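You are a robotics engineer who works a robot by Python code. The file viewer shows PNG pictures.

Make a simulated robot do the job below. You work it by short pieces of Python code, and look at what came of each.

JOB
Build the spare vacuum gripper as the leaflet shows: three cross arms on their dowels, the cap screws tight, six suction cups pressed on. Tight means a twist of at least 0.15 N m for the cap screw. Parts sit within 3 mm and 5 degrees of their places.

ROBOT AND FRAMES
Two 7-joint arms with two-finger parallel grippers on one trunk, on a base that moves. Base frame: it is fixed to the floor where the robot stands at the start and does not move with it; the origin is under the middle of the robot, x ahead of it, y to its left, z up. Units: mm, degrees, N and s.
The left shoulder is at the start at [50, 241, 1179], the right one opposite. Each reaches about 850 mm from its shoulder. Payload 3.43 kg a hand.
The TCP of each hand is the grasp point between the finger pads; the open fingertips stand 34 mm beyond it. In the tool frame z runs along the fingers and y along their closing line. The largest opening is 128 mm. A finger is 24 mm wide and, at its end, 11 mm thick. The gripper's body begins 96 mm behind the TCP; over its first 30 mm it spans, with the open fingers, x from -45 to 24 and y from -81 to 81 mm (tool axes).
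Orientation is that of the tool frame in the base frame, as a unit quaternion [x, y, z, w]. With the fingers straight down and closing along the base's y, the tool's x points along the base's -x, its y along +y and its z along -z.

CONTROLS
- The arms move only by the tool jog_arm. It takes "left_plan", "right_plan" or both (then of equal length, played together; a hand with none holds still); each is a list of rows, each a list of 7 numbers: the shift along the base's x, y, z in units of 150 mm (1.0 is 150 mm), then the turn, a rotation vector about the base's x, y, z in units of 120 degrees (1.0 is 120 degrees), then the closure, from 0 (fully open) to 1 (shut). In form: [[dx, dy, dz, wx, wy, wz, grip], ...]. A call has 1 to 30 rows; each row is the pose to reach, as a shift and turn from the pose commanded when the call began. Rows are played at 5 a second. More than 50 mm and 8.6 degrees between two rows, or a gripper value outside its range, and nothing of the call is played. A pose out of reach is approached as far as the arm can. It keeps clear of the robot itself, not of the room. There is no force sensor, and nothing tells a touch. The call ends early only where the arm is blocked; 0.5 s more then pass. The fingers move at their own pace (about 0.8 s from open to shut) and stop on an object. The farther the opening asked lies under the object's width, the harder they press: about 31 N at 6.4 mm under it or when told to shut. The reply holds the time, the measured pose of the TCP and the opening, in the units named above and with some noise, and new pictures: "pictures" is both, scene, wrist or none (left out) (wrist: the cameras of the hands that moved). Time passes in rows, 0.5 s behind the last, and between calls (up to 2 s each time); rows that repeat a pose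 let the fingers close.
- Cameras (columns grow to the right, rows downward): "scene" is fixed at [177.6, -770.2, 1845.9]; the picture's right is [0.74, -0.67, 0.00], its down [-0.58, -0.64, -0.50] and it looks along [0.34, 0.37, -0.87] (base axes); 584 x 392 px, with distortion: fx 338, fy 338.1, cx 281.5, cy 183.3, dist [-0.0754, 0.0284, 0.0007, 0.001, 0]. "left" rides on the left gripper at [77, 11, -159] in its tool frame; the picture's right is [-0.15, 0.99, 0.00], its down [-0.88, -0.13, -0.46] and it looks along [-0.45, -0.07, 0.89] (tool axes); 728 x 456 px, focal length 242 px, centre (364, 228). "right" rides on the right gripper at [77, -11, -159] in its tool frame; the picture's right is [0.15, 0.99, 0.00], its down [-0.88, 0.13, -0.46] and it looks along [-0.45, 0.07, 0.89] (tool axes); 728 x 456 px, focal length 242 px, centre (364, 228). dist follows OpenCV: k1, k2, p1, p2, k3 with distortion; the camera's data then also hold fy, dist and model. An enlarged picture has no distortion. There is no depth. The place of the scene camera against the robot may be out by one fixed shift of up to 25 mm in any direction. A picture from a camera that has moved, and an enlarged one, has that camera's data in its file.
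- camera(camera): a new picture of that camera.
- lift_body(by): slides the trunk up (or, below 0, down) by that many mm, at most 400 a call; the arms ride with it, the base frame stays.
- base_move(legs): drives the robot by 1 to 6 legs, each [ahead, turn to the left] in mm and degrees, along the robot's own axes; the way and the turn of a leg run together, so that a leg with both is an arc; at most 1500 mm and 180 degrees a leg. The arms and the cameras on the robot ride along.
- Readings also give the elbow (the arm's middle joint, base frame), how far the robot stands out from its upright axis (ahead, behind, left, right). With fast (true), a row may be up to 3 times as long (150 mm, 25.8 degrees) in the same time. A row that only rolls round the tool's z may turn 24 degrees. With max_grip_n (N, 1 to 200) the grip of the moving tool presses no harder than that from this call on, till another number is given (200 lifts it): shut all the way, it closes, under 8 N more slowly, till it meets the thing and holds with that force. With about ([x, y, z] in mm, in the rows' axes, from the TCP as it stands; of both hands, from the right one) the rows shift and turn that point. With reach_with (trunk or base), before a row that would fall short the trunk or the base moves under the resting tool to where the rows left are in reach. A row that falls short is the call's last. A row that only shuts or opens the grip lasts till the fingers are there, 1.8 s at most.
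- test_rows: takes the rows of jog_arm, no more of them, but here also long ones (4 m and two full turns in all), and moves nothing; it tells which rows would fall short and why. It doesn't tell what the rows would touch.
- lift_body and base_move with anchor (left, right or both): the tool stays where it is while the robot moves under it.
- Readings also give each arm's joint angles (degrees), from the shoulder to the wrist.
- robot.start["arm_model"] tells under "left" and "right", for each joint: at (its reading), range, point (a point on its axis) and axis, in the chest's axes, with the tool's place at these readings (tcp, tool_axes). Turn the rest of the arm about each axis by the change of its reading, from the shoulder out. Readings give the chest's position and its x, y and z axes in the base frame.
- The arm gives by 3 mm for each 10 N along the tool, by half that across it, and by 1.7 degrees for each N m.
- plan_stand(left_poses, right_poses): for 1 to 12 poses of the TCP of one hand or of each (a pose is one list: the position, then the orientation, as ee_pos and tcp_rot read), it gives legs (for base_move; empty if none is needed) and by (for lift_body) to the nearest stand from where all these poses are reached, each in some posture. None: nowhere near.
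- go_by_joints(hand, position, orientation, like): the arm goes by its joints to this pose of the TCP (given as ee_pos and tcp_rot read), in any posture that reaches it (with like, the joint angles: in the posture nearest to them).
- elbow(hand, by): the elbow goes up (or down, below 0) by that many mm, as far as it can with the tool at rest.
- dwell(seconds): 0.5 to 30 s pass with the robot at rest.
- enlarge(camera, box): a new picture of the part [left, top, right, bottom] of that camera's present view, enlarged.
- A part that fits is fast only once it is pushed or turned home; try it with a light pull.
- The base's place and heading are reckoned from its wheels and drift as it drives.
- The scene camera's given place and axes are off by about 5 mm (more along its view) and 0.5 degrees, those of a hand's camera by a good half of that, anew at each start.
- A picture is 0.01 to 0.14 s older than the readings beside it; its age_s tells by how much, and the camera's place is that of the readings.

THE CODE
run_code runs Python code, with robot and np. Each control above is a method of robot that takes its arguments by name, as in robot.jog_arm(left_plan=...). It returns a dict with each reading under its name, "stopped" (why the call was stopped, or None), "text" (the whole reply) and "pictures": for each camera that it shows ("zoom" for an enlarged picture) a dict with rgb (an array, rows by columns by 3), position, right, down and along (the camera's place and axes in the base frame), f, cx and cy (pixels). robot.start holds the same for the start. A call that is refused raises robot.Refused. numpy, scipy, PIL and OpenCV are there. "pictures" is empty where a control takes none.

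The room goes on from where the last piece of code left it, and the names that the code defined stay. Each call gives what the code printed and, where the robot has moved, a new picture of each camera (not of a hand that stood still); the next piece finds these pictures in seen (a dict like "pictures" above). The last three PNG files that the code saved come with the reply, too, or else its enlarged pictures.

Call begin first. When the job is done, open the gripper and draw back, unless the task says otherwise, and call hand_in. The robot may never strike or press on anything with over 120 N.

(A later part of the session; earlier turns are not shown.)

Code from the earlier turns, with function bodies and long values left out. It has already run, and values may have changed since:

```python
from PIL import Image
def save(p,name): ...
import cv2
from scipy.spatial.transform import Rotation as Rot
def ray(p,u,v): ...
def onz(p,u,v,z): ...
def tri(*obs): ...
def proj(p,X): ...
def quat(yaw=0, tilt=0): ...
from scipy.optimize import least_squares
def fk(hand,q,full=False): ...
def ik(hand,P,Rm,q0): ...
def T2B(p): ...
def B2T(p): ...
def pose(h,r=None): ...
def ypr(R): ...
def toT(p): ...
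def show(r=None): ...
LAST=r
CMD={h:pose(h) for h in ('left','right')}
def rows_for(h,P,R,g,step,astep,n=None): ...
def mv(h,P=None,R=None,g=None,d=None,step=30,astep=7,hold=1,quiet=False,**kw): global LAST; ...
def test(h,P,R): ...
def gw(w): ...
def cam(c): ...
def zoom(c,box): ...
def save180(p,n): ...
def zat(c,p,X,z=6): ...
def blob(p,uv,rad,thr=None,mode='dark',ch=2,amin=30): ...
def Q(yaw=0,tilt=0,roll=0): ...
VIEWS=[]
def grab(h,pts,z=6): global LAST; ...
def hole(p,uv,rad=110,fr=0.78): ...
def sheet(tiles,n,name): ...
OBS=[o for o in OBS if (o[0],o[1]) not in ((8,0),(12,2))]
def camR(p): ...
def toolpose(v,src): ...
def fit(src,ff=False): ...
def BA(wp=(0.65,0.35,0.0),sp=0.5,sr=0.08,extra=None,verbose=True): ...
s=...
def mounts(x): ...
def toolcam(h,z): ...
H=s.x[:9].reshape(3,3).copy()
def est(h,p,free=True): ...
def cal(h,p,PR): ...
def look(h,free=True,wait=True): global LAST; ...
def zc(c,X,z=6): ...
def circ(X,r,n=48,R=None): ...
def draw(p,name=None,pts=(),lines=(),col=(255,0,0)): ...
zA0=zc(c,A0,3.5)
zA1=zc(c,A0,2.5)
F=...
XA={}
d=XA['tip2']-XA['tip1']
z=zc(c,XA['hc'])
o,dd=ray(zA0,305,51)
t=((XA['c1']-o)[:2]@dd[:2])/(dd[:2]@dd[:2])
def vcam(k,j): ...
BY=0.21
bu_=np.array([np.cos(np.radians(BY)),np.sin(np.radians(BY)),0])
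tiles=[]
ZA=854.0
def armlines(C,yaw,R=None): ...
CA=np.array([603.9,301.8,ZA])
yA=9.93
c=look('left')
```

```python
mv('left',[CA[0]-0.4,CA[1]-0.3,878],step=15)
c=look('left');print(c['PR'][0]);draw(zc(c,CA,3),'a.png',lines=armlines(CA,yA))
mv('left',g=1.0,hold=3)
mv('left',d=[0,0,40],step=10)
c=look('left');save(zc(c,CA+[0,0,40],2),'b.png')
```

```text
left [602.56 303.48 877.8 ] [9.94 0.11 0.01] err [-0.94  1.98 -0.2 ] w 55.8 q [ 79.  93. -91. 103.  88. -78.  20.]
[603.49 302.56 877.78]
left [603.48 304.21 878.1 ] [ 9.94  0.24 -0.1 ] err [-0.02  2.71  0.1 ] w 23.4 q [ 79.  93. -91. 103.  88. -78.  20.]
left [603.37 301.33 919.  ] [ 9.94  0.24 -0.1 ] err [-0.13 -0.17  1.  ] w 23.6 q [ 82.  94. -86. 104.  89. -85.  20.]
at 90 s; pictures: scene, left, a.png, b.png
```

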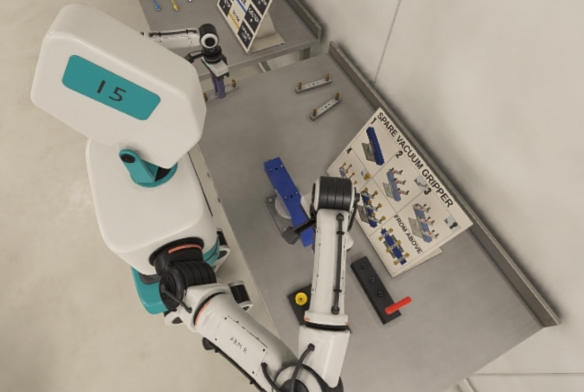

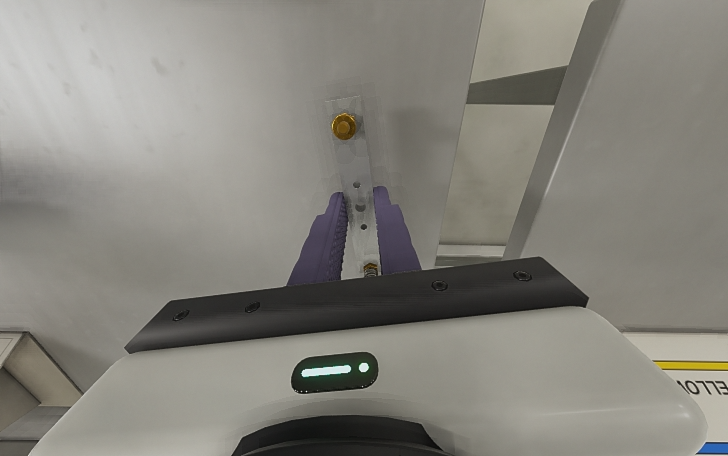

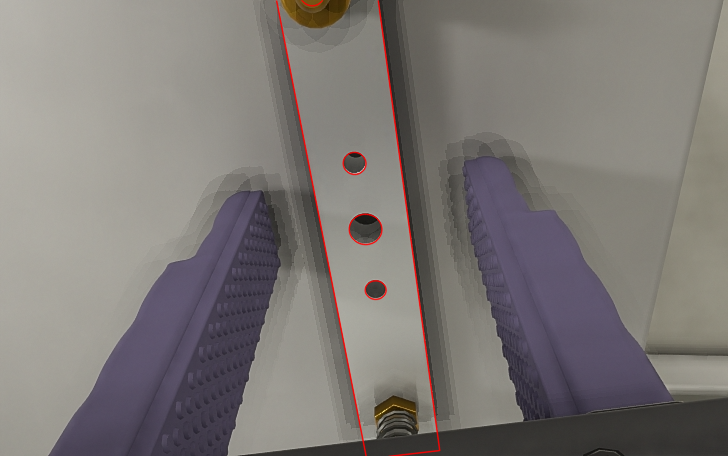

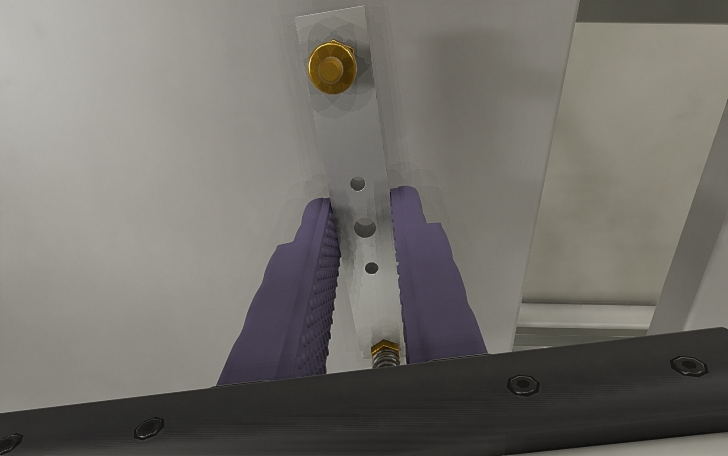

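```python
from scipy.ndimage import map_coordinates
def edgefit(cams,model,x0,sig,rads=(12,6,3),verbose=True,vis=None):
    # model(x)-> list of (points Nx3, weight); edges are searched along the projected curve normals
    x=np.array(x0,float);gs=[cv2.GaussianBlur(np.asarray(c['rgb']).astype(np.float32),(0,0),1.0) for c in cams]
    def pj(c,X):
        d=X-c['position'];z=d@c['along'];return np.c_[c['cx']+c['f']*(d@c['right'])/z,c['cy']+c['f']*(d@c['down'])/z]
    for rad in rads:
        meas=[];M=model(x)
        for ci,(c,g) in enumerate(zip(cams,gs)):
            for mi,X in enumerate(M):
                u=pj(c,X);t=np.gradient(u,axis=0);t/=np.linalg.norm(t,axis=1)[:,None]+1e-9;n=np.c_[-t[:,1],t[:,0]]
                ss=np.arange(-rad,rad+.01,.25);xy=u[:,None,:]+ss[None,:,None]*n[:,None,:]
                pr=np.stack([map_coordinates(g[...,k],[xy[...,1],xy[...,0]],order=1,mode='nearest') for k in range(3)],-1)
                gr=np.linalg.norm(np.gradient(pr,axis=1),axis=-1)*4;k=(gr*np.exp(-.5*(ss/rad)**2)).argmax(1);st=gr[np.arange(len(k)),k]
                ok=(u[:,0]>rad)&(u[:,0]<727-rad)&(u[:,1]>rad)&(u[:,1]<455-rad)&(st>4)&(k>0)&(k<len(ss)-1)
                if vis is not None: ok&=vis(ci,mi,X)
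                if ok.any(): meas.append((ci,mi,ok,(u+ss[k][:,None]*n)[ok],n[ok]))
        def f(y):
            M=model(y);return np.concatenate([((pj(cams[ci],M[mi][ok])-q)*n).sum(1)/1.0 for ci,mi,ok,q,n in meas]+[3*(y-x0)/sig])
        s_=least_squares(f,x,loss='soft_l1',f_scale=0.6);x=s_.x
    if verbose: print('fit',x,'n',len(s_.fun),'med px',np.median(np.abs(s_.fun)).round(2))
    return x
def seg(a,b,n=30): return np.linspace(np.array(a,float),np.array(b,float),n)
def armR(x): return Rot.from_euler('ZYX',x[3:6],degrees=True)
def armmodel(x):
    R=armR(x);C=x[:3];L=[circ([0,0,0],4.5,40),circ([-19,0,0],3,30),circ([19,0,0],3,30),seg([-80,-12,0],[-80,12,0],16),seg([80,-12,0],[80,12,0],16)]
    for sg in (-1,1): L+=[seg([-78,12*sg,0],[-20,12*sg,0],20),seg([20,12*sg,0],[55,12*sg,0],12)]
    return [C+R.apply(l) for l in L]
mv('right',[645,-540,1040],Q(90,45),g=0.0)
mv('left',[620,200,1030],Q(5))
mv('left',[H[2][0],H[2][1],1030],Q(BY),step=40)
mv('left',[H[2][0],H[2][1],999],step=15)
cl=look('left');cr=look('right',wait=False)
C0=cl['PR'][0]+[0,0,-24];print(C0)
zl=zc(cl,C0,4);zr=zc(cr,C0+[0,0,-8],3.5)
draw(zl,'a.png',lines=armlines(C0,BY));draw(zr,'b.png',lines=armlines(C0,BY)+[circ(H[2]+sg*19*bu_+[0,0,10],1.5) for sg in (-1,1)])
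```

```text
right [ 645.01 -540.58 1040.2 ] [90.33 45.08 -0.25] err [ 0.01 -0.58  0.2 ] w 128.0 q [ 106.   86. -102.  101.  136.  -82.  -77.]
left [ 618.1   199.22 1030.7 ] [ 4.76 -0.03  0.23] err [-1.9  -0.78  0.7 ] w 23.6 q [  90.   84.  -73.  114.   97. -106.   36.]
left [ 646.17 -365.46 1031.6 ] [0.37 0.1  0.13] err [1.34 0.74 1.6 ] w 23.6 q [ 97. -14. -82.  70.  95. -99.  86.]
left [ 646.42 -366.54 1000.  ] [0.37 0.08 0.24] err [ 1.58 -0.34  1.  ] w 23.6 q [ 94. -14. -85.  71.  93. -96.  86.]
[ 645.85 -366.36  975.69]
at 100 s; pictures: scene, right, left, a.png, b.png
```

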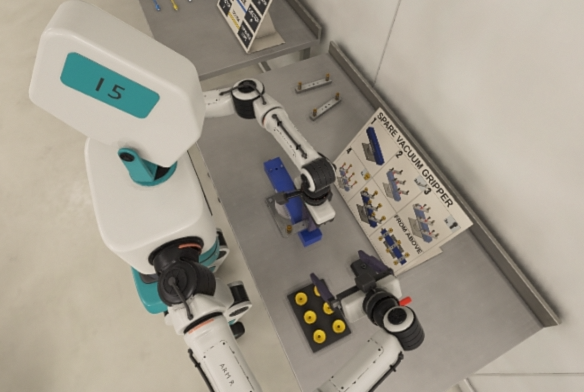

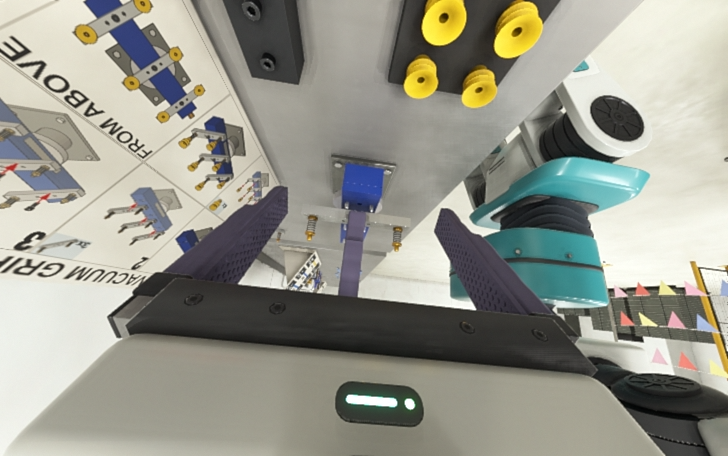

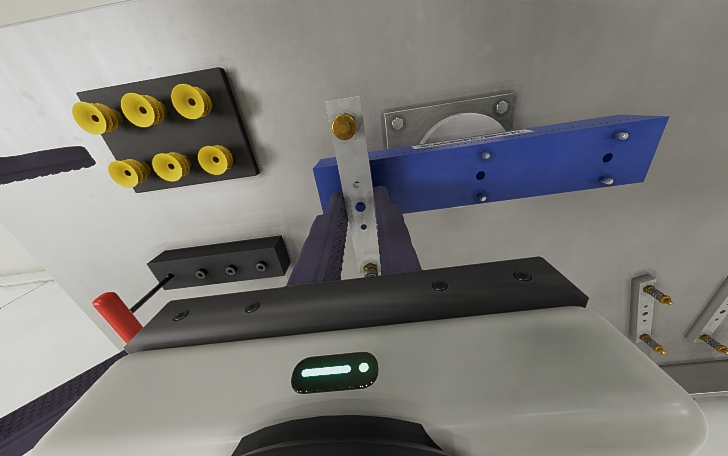

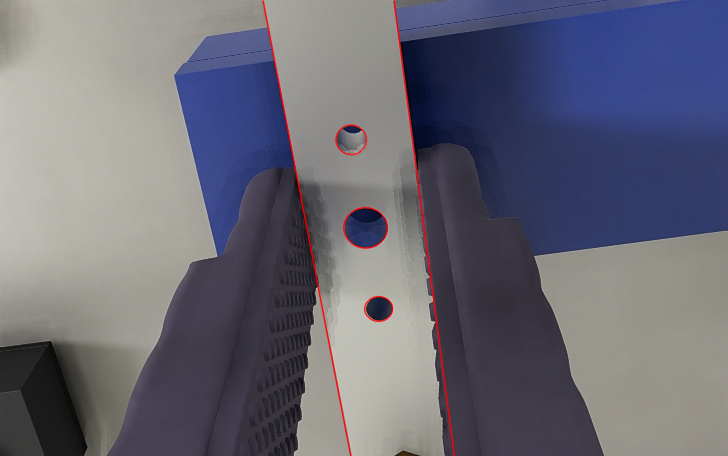

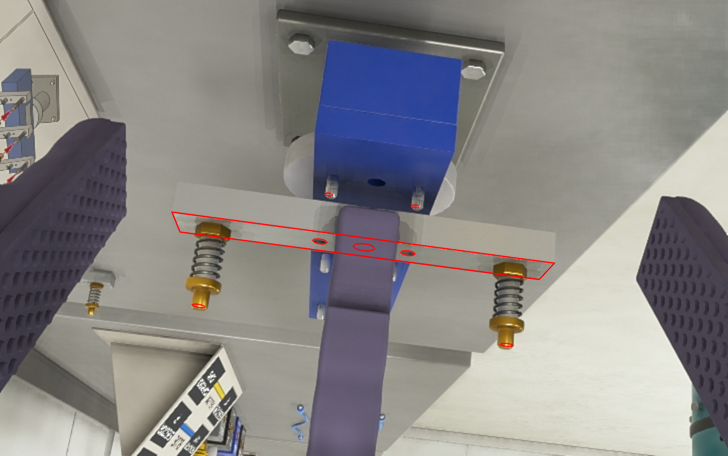

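```python
def locate(c,js,H_=None,verbose=True):
    # refine tool position from visible body holes
    ob=[]
    for j in js:
        z=zc(c,H[j])
        if z is None: continue
        e=hole(z,proj(z,H[j]),rad=70)
        if e is not None and np.hypot(*(np.array(e[0])-proj(z,H[j])))<15: ob.append((z,j,np.array(e[0])))
    P,R=c['PR']
    def f(x):
        PR=(P+x[:3],Rot.from_rotvec(np.radians(x[3:]))*R);o=[]
        for z,j,uv in ob:
            q=cal(c['h'],z,PR);q['cx'],q['cy']=z['cx'],z['cy'];o+=list((proj(q,H[j])-uv)/0.5)
        return np.r_[o,x/[.4,.4,.4,.07,.07,.07]]
    s_=least_squares(f,np.zeros(6))
    if verbose: print('locate',len(ob),s_.x,'->',P+s_.x[:3])
    return P+s_.x[:3],Rot.from_rotvec(np.radians(s_.x[3:]))*R
def recal(c,PR):
    q=cal(c['h'],c,PR);q['cx'],q['cy']=c['cx'],c['cy'];return q
def heldarm(c,C0,yaw):
    zs=[zc(c,C0,5),zc(c,C0+Rot.from_euler('z',yaw,degrees=True).apply([-55,0,0]),5)]
    x=edgefit(zs,armmodel,np.r_[C0,yaw,0,0],np.array([1,1,.4,1,1,.5]),rads=(7,4,2));return x,zs
mv('left',d=[-0.8,0,-6.5],step=10)
cl=look('left');cl=recal(cl,locate(cl,[0,1]))
x,zs=heldarm(cl,cl['PR'][0]+[0,0,-24],BY);print('off',x[:3]-H[2])
draw(zs[0],'a.png',lines=armlines(x[:3],0,armR(x)))
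cr=look('right',wait=False);zr=zc(cr,H[2]+[0,0,15],4);draw(zr,'b.png',lines=armlines(x[:3],0,armR(x))+[circ(H[2]+sg*19*bu_+[0,0,10],1.5) for sg in (-1,1)])
```

```text
left [ 644.68 -366.06  992.  ] [0.37 0.08 0.24] err [ 0.65  0.14 -0.5 ] w 23.6 q [ 94. -14. -85.  72.  92. -95.  86.]
locate 2 [ 0.66 -0.13  0.45  0.04 -0.02  0.  ] -> [ 645.1  -366.3   992.78]
fit [ 645.21 -366.2   968.58    0.42    0.39    0.01] n 184 med px 0.23
off [ 0.37  0.   24.93]
at 101 s; pictures: scene, left, a.png, b.png
```

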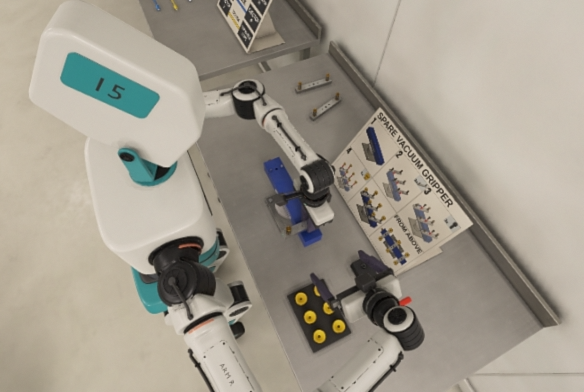

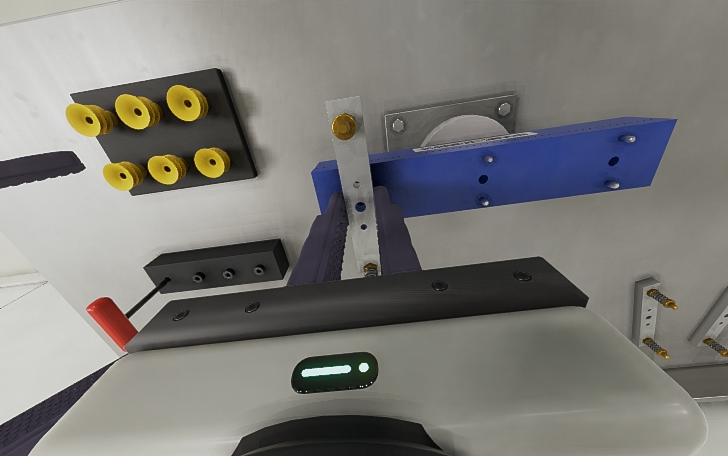

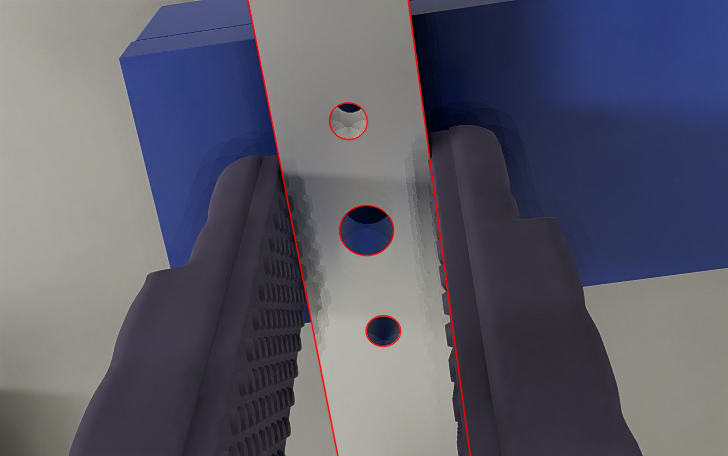

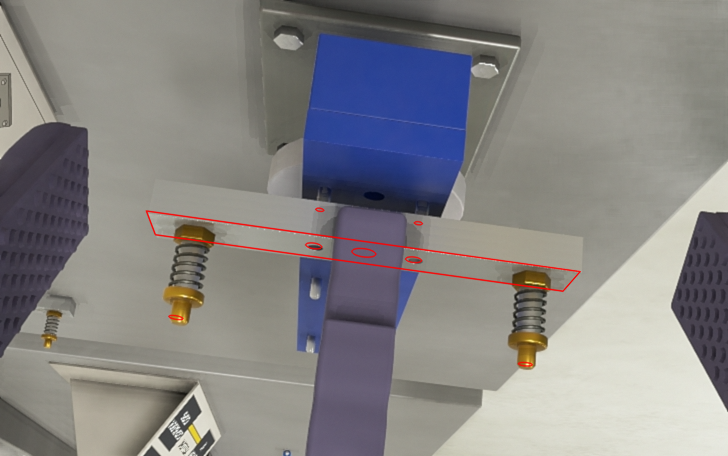

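```python
mv('left',d=[-0.3,0,-6],R=Q(0.1),step=1.5)
cl=look('left');locate(cl,[0,1])
mv('left',d=[0,0,-7.5],step=1.5)
cl=look('left',free=False);cl=recal(cl,locate(cl,[0,1]));print(CMD['left'][0])
x,zs=heldarm(cl,cl['PR'][0]+[0,0,-24],BY);print('off',x[:3]-H[2])
draw(zs[0],'a.png',lines=armlines(x[:3],0,armR(x)))
cr=look('right',wait=False);zr=zc(cr,H[2]+[0,0,15],5);save(zr,'b.png')
```

```text
left [ 643.04 -365.86  987.3 ] [0.37 0.08 0.24] err [-0.7   0.34  0.8 ] w 23.6 q [ 93. -14. -86.  72.  92. -94.  86.]
locate 2 [ 1.1  -0.64 -0.02 -0.05 -0.03  0.  ] -> [ 644.65 -366.59  986.71]
left [ 642.28 -366.11  982.5 ] [0.37 0.11 0.02] err [-1.46  0.09  3.5 ] w 23.6 q [ 92. -14. -86.  72.  91. -94.  87.]
locate 0 [0. 0. 0. 0. 0. 0.] -> [ 642.81 -366.4   981.86]
[ 643.74 -366.2   979.  ]
fit [ 642.93 -366.32  957.61    0.48    0.1     0.  ] n 185 med px 0.24
off [-1.91 -0.13 13.96]
at 105 s; pictures: scene, left, a.png, b.png
```

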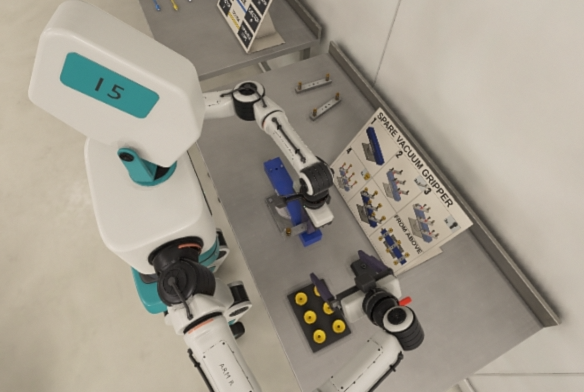

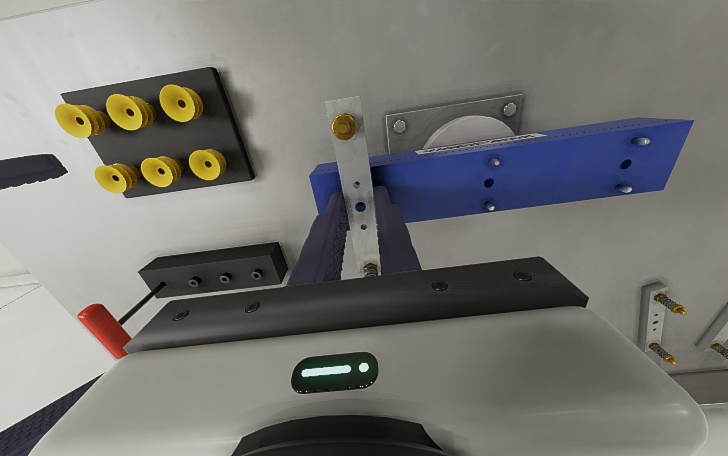

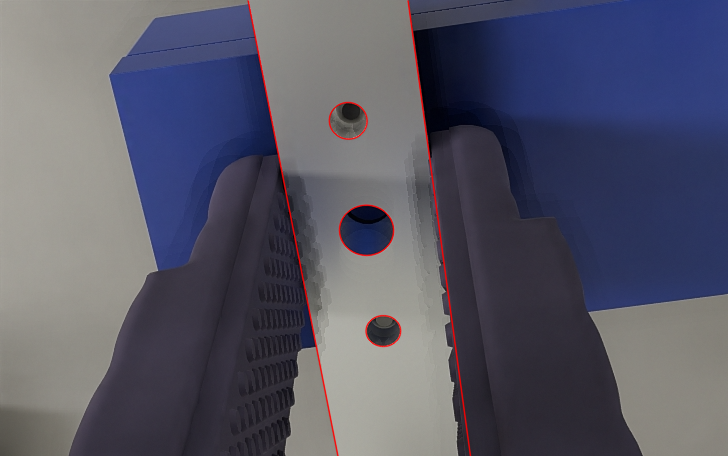

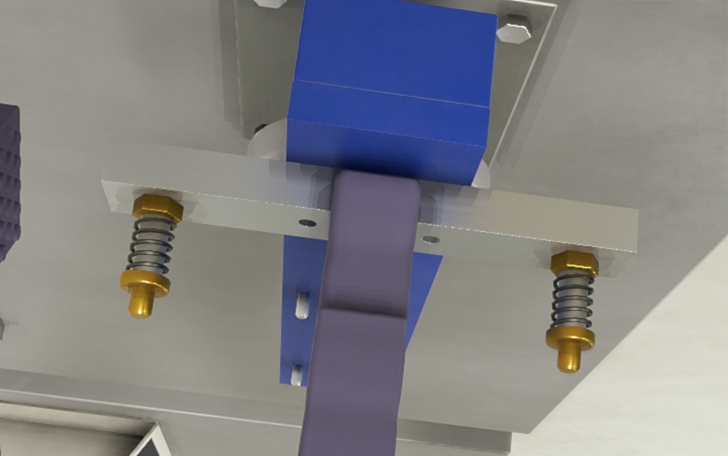

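```python
def locate(c,js,verbose=True,tol=35,sp=0.6):
    ob=[]
    for j in js:
        z=zc(c,H[j])
        if z is None: continue
        e=hole(z,proj(z,H[j]),rad=90)
        if e is not None and np.hypot(*(np.array(e[0])-proj(z,H[j])))<tol: ob.append((z,j,np.array(e[0])))
    P,R=c['PR']
    def f(x):
        PR=(P+x[:3],Rot.from_rotvec(np.radians(x[3:]))*R);o=[]
        for z,j,uv in ob: o+=list((proj(recal(z,PR),H[j])-uv)/0.5)
        return np.r_[o,x/[sp,sp,sp,.07,.07,.07]]
    s_=least_squares(f,np.zeros(6))
    if verbose: print('locate',len(ob),s_.x,'->',P+s_.x[:3])
    return P+s_.x[:3],Rot.from_rotvec(np.radians(s_.x[3:]))*R
cl=look('left',free=False);cl=recal(cl,locate(cl,[0,1]))
x,zs=heldarm(cl,cl['PR'][0]+[0,0,-24],BY);print('off',x[:3]-H[2])
def ony(p,u,v,y):
    o,d=ray(p,u,v);return o+d*(y-o[1])/d[1]
for uv in ((103,180),(638,209),(637,252),(420,182),(300,160.5)): print(uv,ony(zr,*uv,H[2][1]-12))
z6=zc(cr,H[2]+[0,-12,5],6);im=np.asarray(z6['rgb']).astype(float);Image.fromarray(np.clip((im/255)**0.7*255,0,255).astype('uint8')[100:340,180:560]).resize((1140,720),Image.BICUBIC).save('a.png')
```

```text
locate 2 [ 2.03 -0.08  0.47 -0.02 -0.02 -0.01] -> [ 644.83 -366.48  982.32]
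fit [ 644.96 -366.41  958.08    0.47    0.09    0.  ] n 186 med px 0.24
off [ 0.12 -0.21 14.43]
(103, 180) [ 723.28 -378.2   959.28]
(638, 209) [ 564.12 -378.2   944.77]
(637, 252) [ 563.81 -378.2   958.78]
(420, 182) [ 631.09 -378.2   945.93]
(300, 160.5) [ 667.48 -378.2   944.42]
at 105 s; pictures: scene, a.png
```

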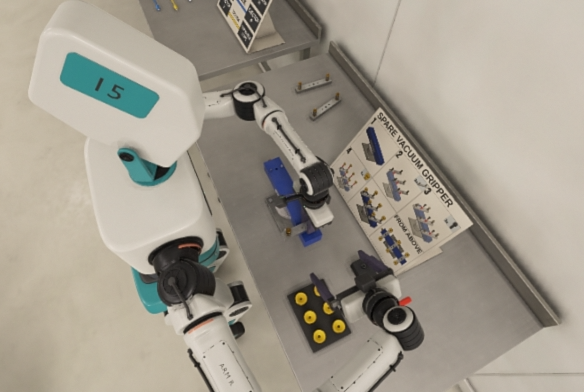

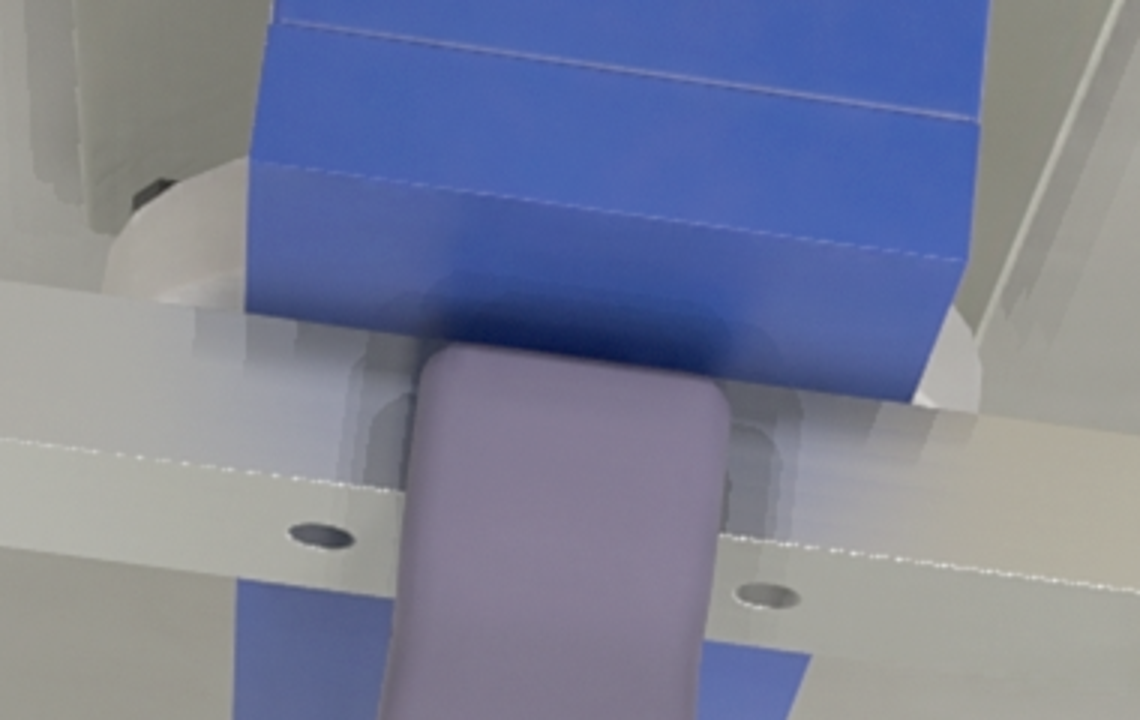

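```python
mv('left',d=[0,0,-2.5],step=1.5)
cl=look('left',free=False);locate(cl,[0,1])
mv('left',d=[0.5,0,4.5],step=2)
mv('left',g=gw(50),hold=3)
mv('left',d=[0,0,70],step=20)
cl=look('left');cl=recal(cl,locate(cl,[0,1]))
x,zs=heldarm(cl,H[2]+[0,0,14],BY);print('off',x[:3]-H[2]);draw(zs[0],'a.png',lines=armlines(x[:3],0,armR(x)))
mv('left',[700,50,1080],Q(0,10),g=gw(110),step=45)
mv('left',[900,160,1030],Q(0,22))
c=look('left');save(c,'b.png')
```

```text
left [ 642.28 -366.11  982.5 ] [0.37 0.1  0.13] err [-1.46  0.09  6.  ] w 23.6 q [ 92. -14. -86.  72.  91. -94.  86.]
locate 2 [ 2.   -0.08  0.47 -0.01 -0.02 -0.02] -> [ 644.82 -366.5   982.33]
left [ 642.31 -366.2   982.5 ] [0.37 0.1  0.13] err [-1.93 -0.01  1.5 ] w 23.6 q [ 92. -14. -86.  72.  91. -94.  86.]
left [ 643.22 -367.38  981.  ] [0.37 0.1  0.13] err [-1.01 -1.18 -0.  ] w 50.3 q [ 92. -14. -86.  72.  91. -94.  86.]
left [ 645.54 -366.09 1051.6 ] [0.37 0.1  0.13] err [1.3  0.11 0.6 ] w 50.3 q [  98.  -15.  -80.   69.   95. -101.   85.]
locate 2 [ 0.58 -0.22  0.31  0.   -0.01  0.02] -> [ 645.58 -366.28 1051.48]
fit [ 644.89 -366.5   958.5     0.39    0.09   -0.  ] n 234 med px 0.25
off [ 0.05 -0.3  14.85]
left [ 700.97   49.3  1081.9 ] [ 0.08 10.13 -0.13] err [ 0.97 -0.7   1.9 ] w 109.9 q [ 100.   58.  -77.  112.   94. -102.   54.]
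left [ 899.8   160.47 1029.3 ] [ 0.05 21.83 -0.01] err [-0.2   0.47 -0.7 ] w 109.9 q [ 94.  49. -83.  69.  81. -80.  20.]
at 116 s; pictures: scene, left, a.png, b.png
```

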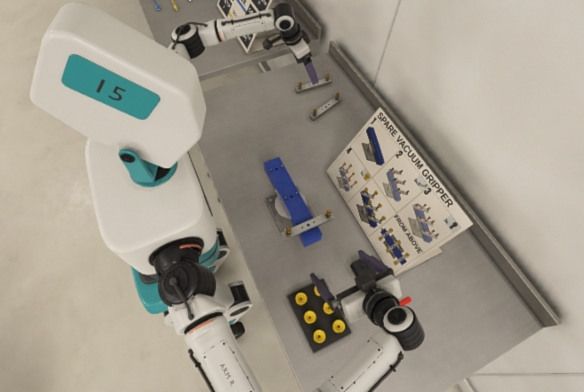

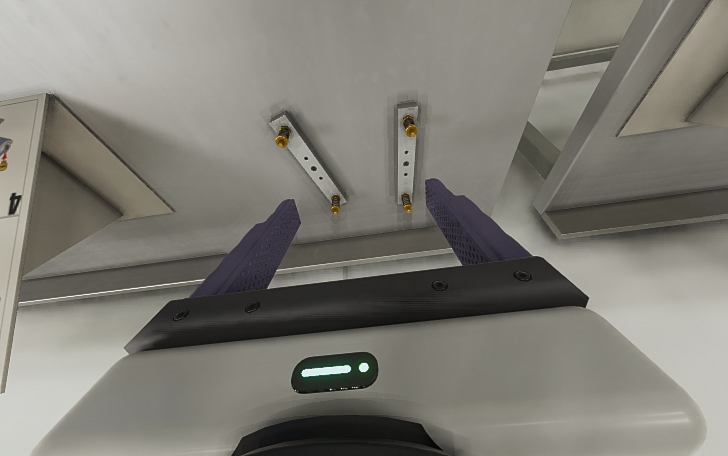

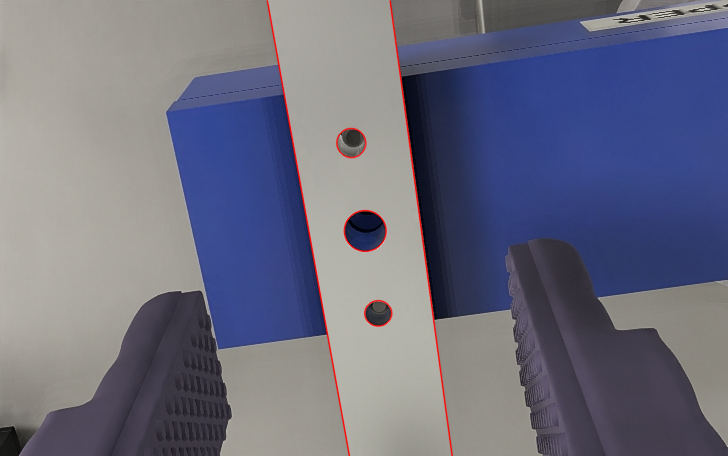

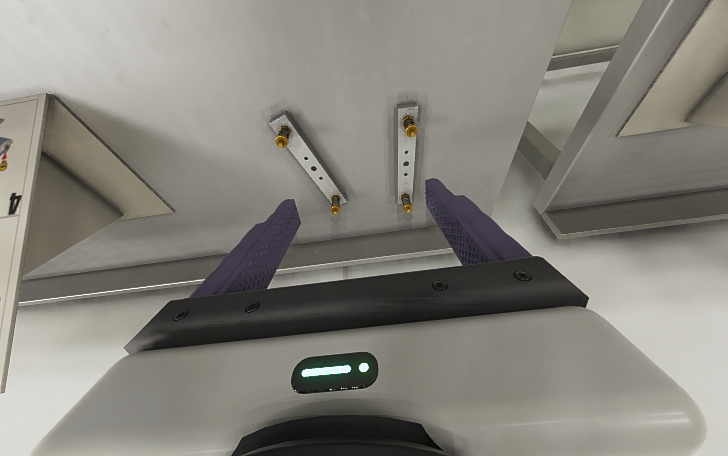

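```python
def findarm(c,uvc,uv1,uv2,z=854):
    C=onz(c,*uvc,z);d=onz(c,*uv2,z)-onz(c,*uv1,z);y=np.degrees(np.arctan2(d[1],d[0]))
    zz=zc(c,C,3.6);x=edgefit([zz],armmodel,np.r_[C,y,0,0],np.array([5,5,.02,5,.02,.02]),rads=(7,4,3,2));return x,zz
xB,zB=findarm(c,(405.7,163.7),(407.5,108),(405,200))
xC,zC=findarm(c,(313.5,168.5),(277,117),(341,205))
draw(zB,'a.png',lines=armlines(xB[:3],xB[3]));draw(zC,'b.png',lines=armlines(xC[:3],xC[3]))
def graspP(x,R,zf=843.0):
    # TCP such that the fingertips' lowest corner is at zf, pad centred on the bar
    tz=R.apply([0,0,1.]);tx=R.apply([1.,0,0]);low=-34*tz[2]+12*abs(tx[2])
    z=zf+low;t=(z-849)/-tz[2];return np.r_[x[:2]-tz[:2]*t,z]
for x in (xB,xC):
    for t in (18,22,26):
        R=Q(x[3],t);P=graspP(x,R);ch=B2T(LAST['chest position'])
        q,e=ik('left',P-ch,R.as_matrix(),np.array(LAST['left_joint angles']));print(t,P,q.round(),round(e,1))
```

```text
fit [983.36 224.42 854.    -1.75   0.    -0.  ] n 201 med px 0.25
fit [968.64  91.02 854.    17.04   0.     0.  ] n 202 med px 0.24
18 [973.61 224.72 879.04] [ 81.  22. -77.   8.  85. -64. -18.] 15.6
22 [971.24 224.79 879.02] [ 81.  23. -76.   8.  86. -62. -19.] 2.8
26 [968.83 224.86 878.82] [ 78.  34. -79.  30.  85. -57.  -8.] 0.0
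18 [959.3   88.16 879.04] [ 81.  23. -87.  39.  75. -69.  36.] 0.0
22 [957.04  87.47 879.02] [ 81.  28. -88.  49.  70. -66.  43.] 0.0
26 [954.73  86.76 878.82] [ 80.  31. -88.  57.  65. -64.  49.] 0.0
at 116 s; pictures: a.png, b.png
```

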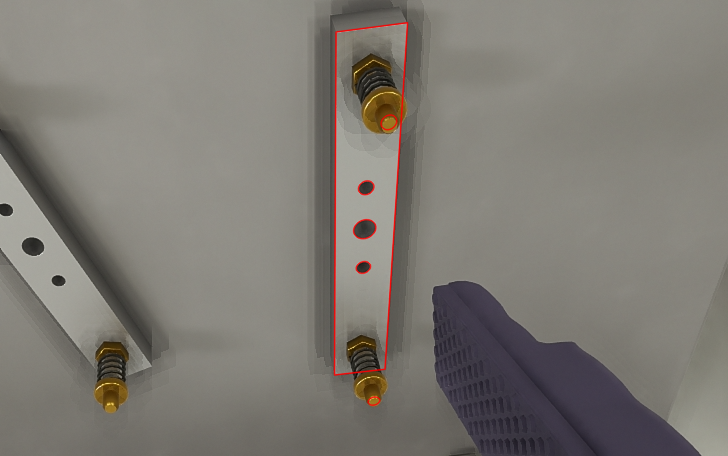

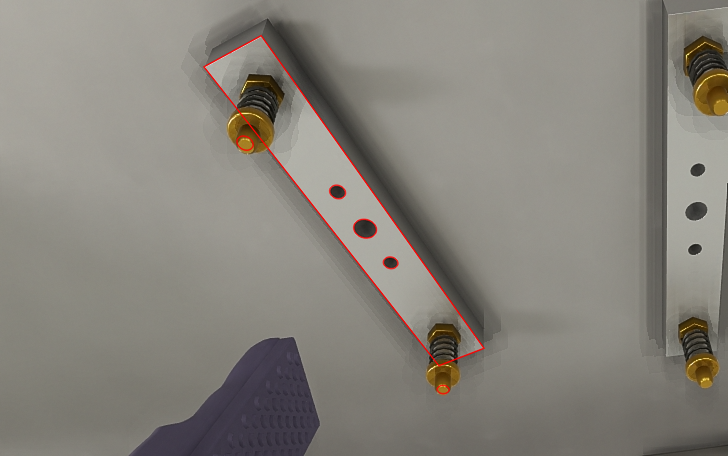

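```python
def pickarm(x,t):
    R=Q(x[3],t);P=graspP(x,R,842.5);tz=R.apply([0,0,1.])
    mv('left',P-tz*60,R,g=gw(56))
    c=look('left');zz=zc(c,x[:3],3.0);x2=edgefit([zz],armmodel,x,np.array([5,5,.02,5,.02,.02]),rads=(6,4,3,2))
    assert np.linalg.norm(x2[:2]-x[:2])<2.5
    R=Q(x2[3],t);P=graspP(x2,R,842.5)
    mv('left',P,R,step=15)
    c=look('left');zz=zc(c,x[:3],3.0);x3=edgefit([zz],armmodel,x2,np.array([5,5,.02,5,.02,.02]),rads=(6,4,3,2))
    draw(zz,'a.png',lines=armlines(x3[:3],x3[3]))
    print('rel',c['PR'][1].inv().apply(x3[:3]-c['PR'][0]))
    mv('left',g=1.0,hold=3)
    c=look('left',free=False);rel=c['PR'][1].inv().apply(x3[:3]-c['PR'][0]);print('rel',rel)
    mv('left',d=[-10,0,50],step=10)
    return rel
relC=pickarm(xC,20)
```

```text
left [938.27  80.9  935.6 ] [16.92 19.92 -0.01] err [-0.46 -0.95  0.66] w 56.5 q [ 85.  32. -86.  57.  72. -75.  44.]
fit [967.41  91.1  854.    17.22   0.     0.  ] n 185 med px 0.24
left [957.15  87.53 879.2 ] [17.18 19.81 -0.17] err [ 0.01 -0.39  0.65] w 56.5 q [ 80.  26. -86.  44.  72. -68.  39.]
fit [967.14  91.19 854.    17.12   0.     0.  ] n 176 med px 0.25
rel [-1.76  0.2  26.77]
left [957.08  87.72 879.6 ] [17.18 19.81 -0.17] err [-0.06 -0.2   1.05] w 23.6 q [ 80.  26. -86.  45.  72. -68.  39.]
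rel [-1.89  0.25 26.9 ]
left [948.08  89.18 929.1 ] [17.3  19.81 -0.19] err [0.94 1.26 0.55] w 23.6 q [ 84.  30. -84.  52.  71. -74.  42.]
at 124 s; pictures: scene, left, a.png
```

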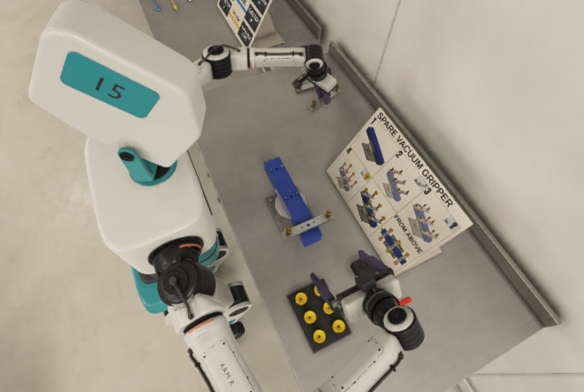

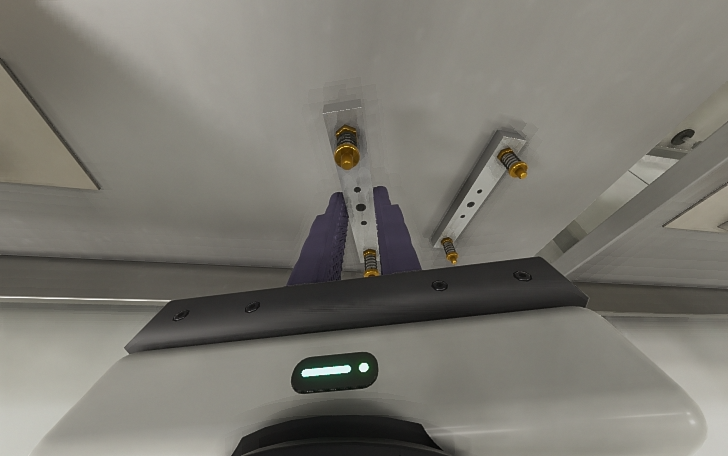

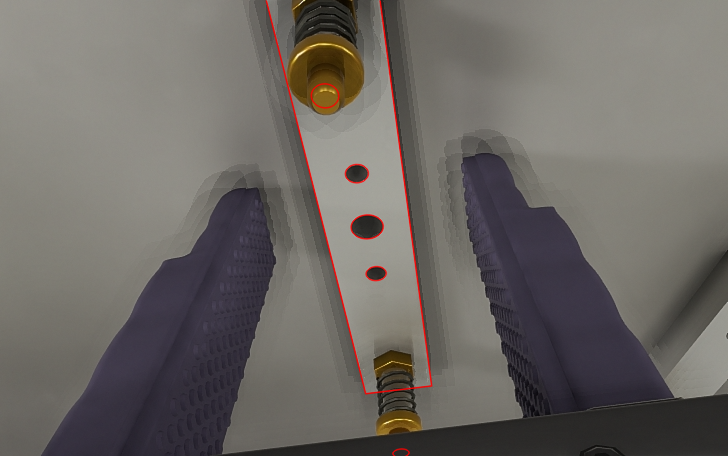

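```python
def hoverarm(j,t,rel):
    R=Q(BY,t);C=H[j]+[0,0,14]
    mv('left',[760,60,1040],Q(10,t),step=40)
    mv('left',C+[0,0,55]-R.apply(rel),R,step=40)
    mv('left',C+[0,0,14]-R.apply(rel),R,step=12)
def measarm(j,rel,js,ref,free=True):
    cl=look('left',free=free);cl=recal(cl,locate(cl,js));P,R=cl['PR'];C0=P+R.apply(rel)
    x,zs=heldarm(cl,C0,BY);print('left off',x[:3]-H[j])
    draw(zs[0],'a.png',lines=armlines(x[:3],0,armR(x)))
    cr=look('right',wait=False);z1=zc(cr,H[ref]+[0,0,14],4);z2=zc(cr,x[:3],4.5)
    xr=edgefit([z1],armmodel,np.r_[H[ref]+[0,0,14.2],BY,0,0],np.array([2,.3,1,.3,.3,.1]),rads=(7,4,2));d=xr[:3]-H[ref]-[0,0,14.2]
    xh=edgefit([z2],armmodel,np.r_[x[:3]+d,x[3:]],np.array([2,.3,1,.3,.5,.1]),rads=(7,4,2));print('right off',xh[:3]-d-H[j],'refd',d)
    draw(z2,'b.png',lines=armlines(xh[:3],0,armR(xh))+[circ(H[j]+d+sg*19*bu_+[0,0,10],1.5) for sg in (-1,1)])
    return x
mv('right',[645,-460,1055],Q(90,42))
hoverarm(1,20,relC)
x=measarm(1,relC,[0],2)
```

```text
right [ 646.6 -460.9 1055.2] [90.05 41.87  0.06] err [ 1.6 -0.9  0.2] w 128.0 q [105.  79. -98. 112. 131. -74. -62.]
left [ 761.99   60.94 1041.8 ] [10.05 19.74  0.02] err [1.99 0.94 1.8 ] w 23.6 q [ 93.  57. -79. 110.  78. -93.  62.]
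left [ 633.43 -256.28 1038.4 ] [ 0.41 20.01 -0.49] err [-0.01 -0.18  1.08] w 23.6 q [  98.    6.  -83.  111.   81. -100.  104.]
left [ 635.12 -253.09  995.5 ] [ 0.39 19.99 -0.37] err [ 1.68  3.   -0.82] w 23.6 q [ 94.   6. -87. 112.  76. -97. 105.]
locate 1 [ 0.25 -0.11  0.12  0.   -0.   -0.01] -> [ 634.67 -255.1   996.65]
fit [ 645.52 -255.07  971.93    0.13    0.22   -0.02] n 215 med px 0.26
left off [ 1.09  0.73 28.24]
fit [ 645.16 -366.17  958.29    0.21   -0.19   -0.  ] n 194 med px 0.25
fit [ 646.43 -255.03  971.71    0.15   -0.11   -0.01] n 131 med px 0.26
right off [ 1.68  0.75 27.58] refd [0.32 0.03 0.44]
at 130 s; pictures: scene, right, left, a.png, b.png
```

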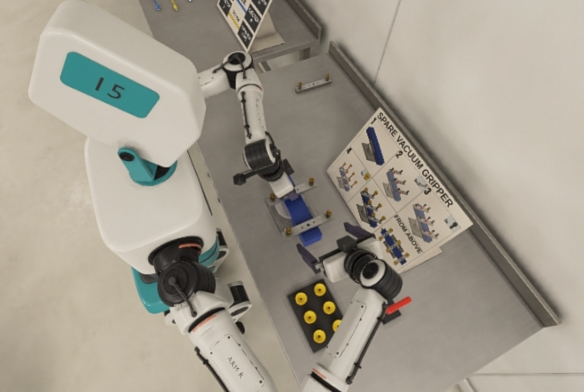

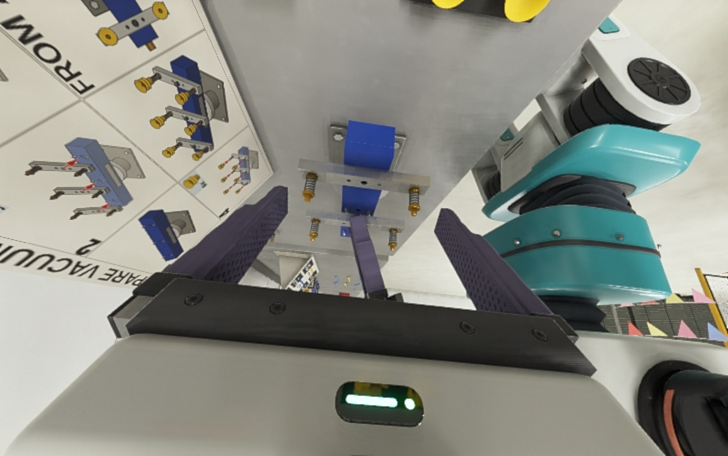

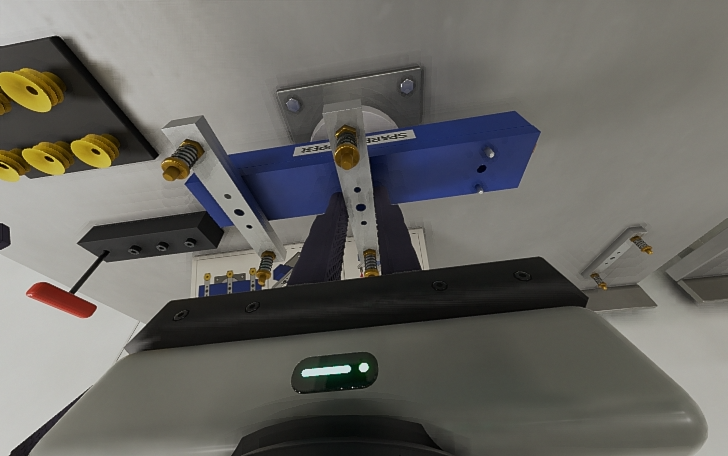

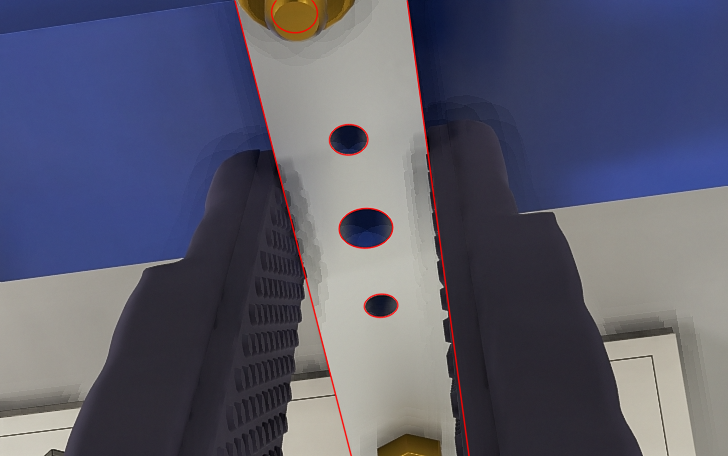

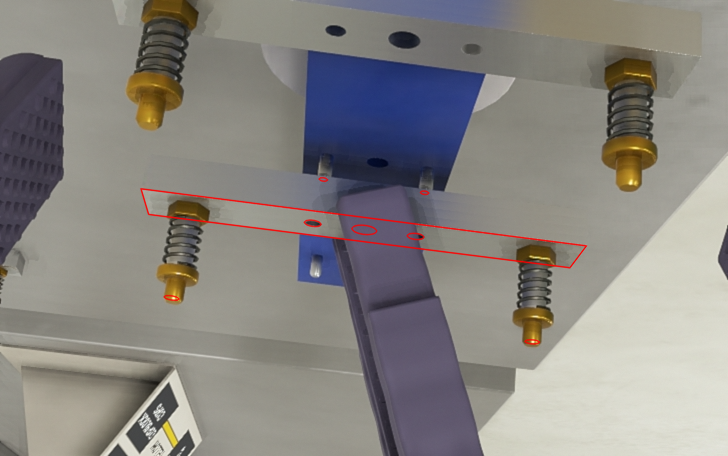

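```python
mv('left',d=[-1.4,-0.7,-2],step=2)
x=measarm(1,relC,[0],2)
```

```text
left [ 632.74 -256.08  995.2 ] [ 0.39 19.99 -0.37] err [0.69 0.71 0.88] w 23.6 q [ 94.   6. -87. 112.  76. -97. 105.]
locate 1 [ 0.46  0.    0.35  0.01 -0.01 -0.01] -> [ 632.93 -256.49  994.87]
fit [ 643.75 -256.45  970.16    0.12    0.27   -0.01] n 217 med px 0.26
left off [-0.67 -0.65 26.48]
fit [ 645.17 -366.18  958.29    0.21   -0.17   -0.  ] n 195 med px 0.25
fit [ 645.26 -256.42  969.46    0.12   -0.05   -0.01] n 127 med px 0.27
right off [ 0.51 -0.63 25.33] refd [0.33 0.02 0.44]
at 132 s; pictures: scene, a.png, b.png
```

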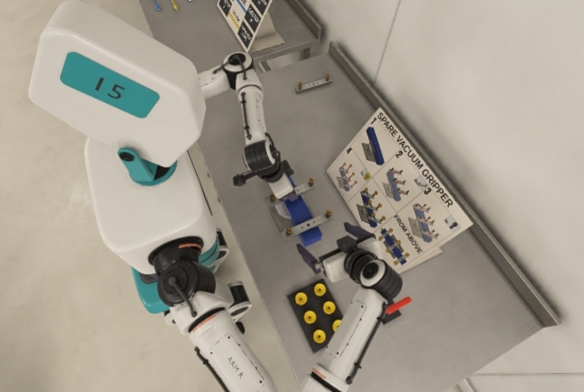

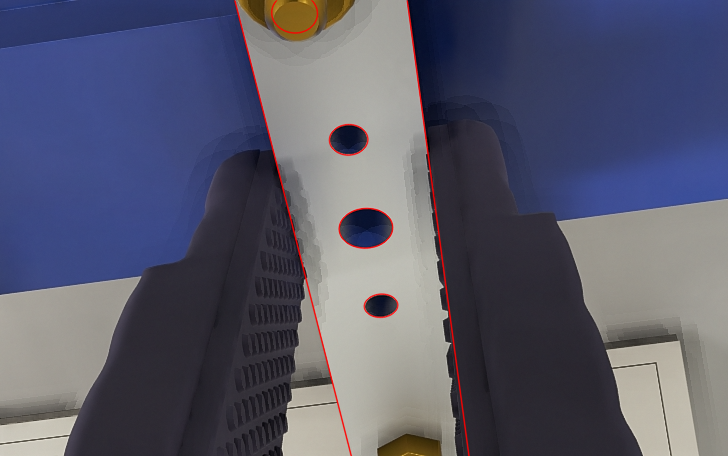

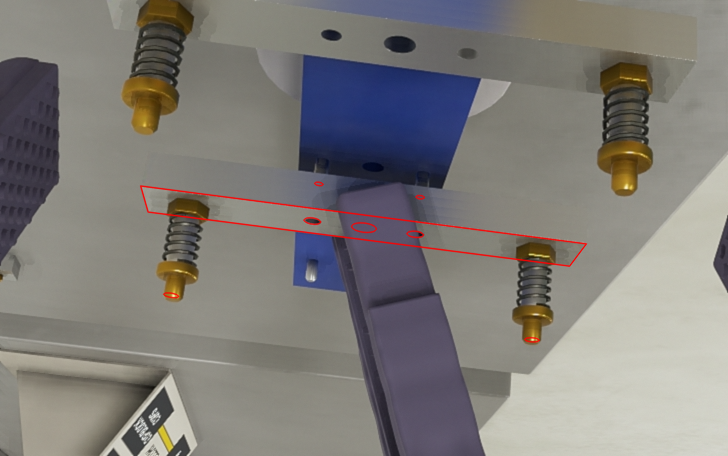

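```python
mv('left',d=[0,0.4,-6],step=1.5)
cl=look('left');locate(cl,[0])
mv('left',d=[0,0,-8.5],step=1.5)
x=measarm(1,relC,[0],2,free=False);print(CMD['left'][0])
```

```text
left [ 633.75 -256.91  988.3 ] [ 0.35 19.84 -0.15] err [ 1.7  -0.52 -0.02] w 23.6 q [ 94.   6. -88. 112.  75. -96. 106.]
locate 1 [ 0.04 -0.03  0.01  0.   -0.   -0.  ] -> [ 632.92 -256.38  988.  ]
left [ 632.9  -256.24  985.  ] [ 0.35 19.95 -0.13] err [0.85 0.15 5.18] w 23.6 q [ 93.   6. -88. 112.  74. -96. 106.]
locate 1 [-0.63  0.01 -0.52 -0.01  0.01  0.02] -> [ 632.53 -256.69  984.31]
fit [ 643.38 -256.6   959.56    0.25    0.22   -0.01] n 219 med px 0.25
left off [-1.04 -0.8  15.88]
fit [ 644.31 -365.9   958.71    0.22   -0.21   -0.  ] n 195 med px 0.26
fit [ 644.14 -256.23  958.92    0.24   -0.06   -0.01] n 125 med px 0.35
right off [ 0.25 -0.73 14.38] refd [-0.53  0.3   0.86]
[ 632.05 -256.39  979.82]
at 135 s; pictures: scene, left, a.png, b.png
```

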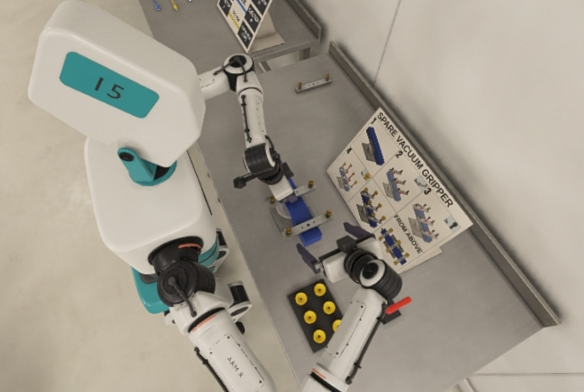

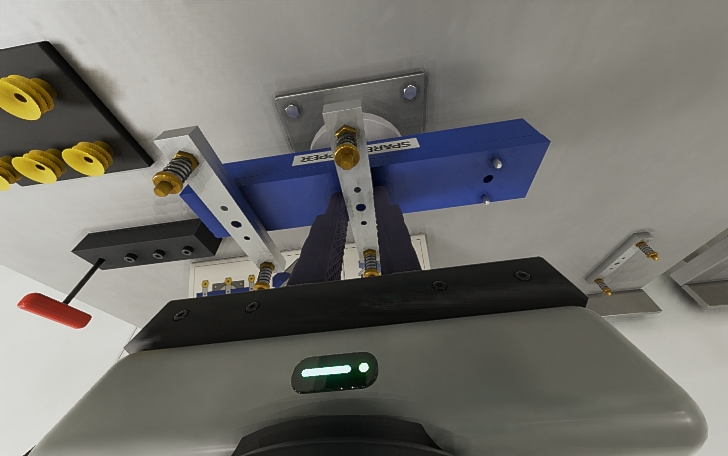

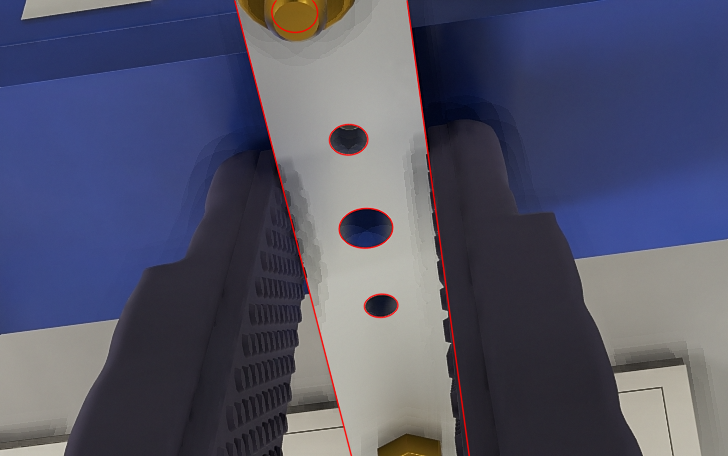

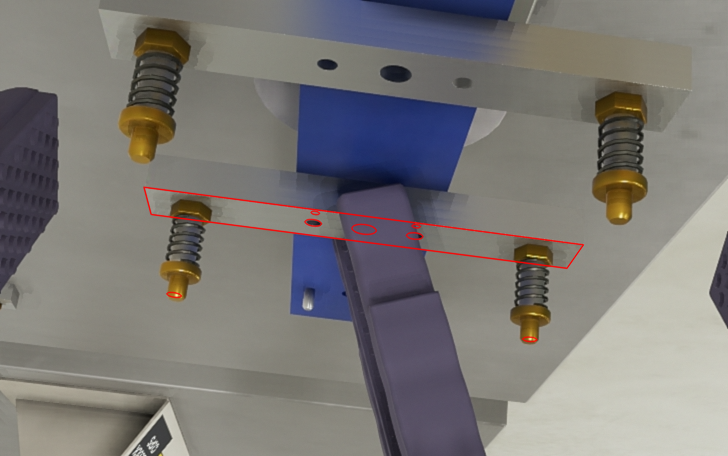

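```python
mv('left',d=[0,0.3,3.2],step=2)
mv('left',g=gw(50),hold=3)
mv('left',d=[-15,0,70],step=20)
mv('left',[760,80,1060],Q(0,25),step=45)
mv('left',[900,220,980],Q(0,28),step=45)
relB=pickarm(xB,28)
```

```text
left [ 632.33 -256.43  984.  ] [ 0.37 19.97 -0.25] err [ 0.28 -0.34  0.98] w 23.6 q [ 93.   6. -88. 113.  74. -96. 106.]
left [ 632.33 -256.43  984.  ] [ 0.37 19.97 -0.25] err [ 0.28 -0.34  0.98] w 50.5 q [ 93.   6. -88. 113.  74. -96. 106.]
left [ 616.7  -257.25 1054.9 ] [ 0.37 19.86 -0.27] err [-0.35 -1.16  1.88] w 50.5 q [102.   6. -83. 112.  86. -99. 106.]
left [ 758.97   80.06 1059.4 ] [ 0.11 25.    0.24] err [-1.03  0.06 -0.6 ] w 50.5 q [ 96.  64. -80. 114.  79. -87.  50.]
left [898.79 216.98 978.9 ] [-0.16 27.54 -0.  ] err [-1.21 -3.02 -1.1 ] w 50.5 q [ 88.  57. -85.  71.  81. -66.  15.]
left [941.2  225.34 931.7 ] [-1.87 27.99  0.01] err [ 1.49 -0.41  0.57] w 56.6 q [ 82.  48. -83.  54.  83. -60.   5.]
fit [982.76 225.12 854.    -1.66   0.    -0.  ] n 202 med px 0.24
left [968.15 225.04 878.5 ] [-1.82 27.87 -0.14] err [ 0.88 -0.52  0.35] w 56.6 q [ 78.  37. -83.  35.  88. -54.  -5.]
fit [981.59 225.61 854.    -1.64   0.    -0.  ] n 178 med px 0.24
rel [-1.2   0.74 27.92]
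left [967.93 225.39 878.9 ] [-1.76 27.94  0.1 ] err [ 0.66 -0.18  0.75] w 23.0 q [ 78.  38. -84.  36.  87. -54.  -5.]
rel [-0.95  0.88 27.94]
left [956.96 228.32 929.9 ] [-1.88 27.83  0.11] err [-0.3   2.75  1.75] w 23.0 q [ 82.  43. -83.  46.  85. -60.   0.]
at 149 s; pictures: scene, left, a.png
```

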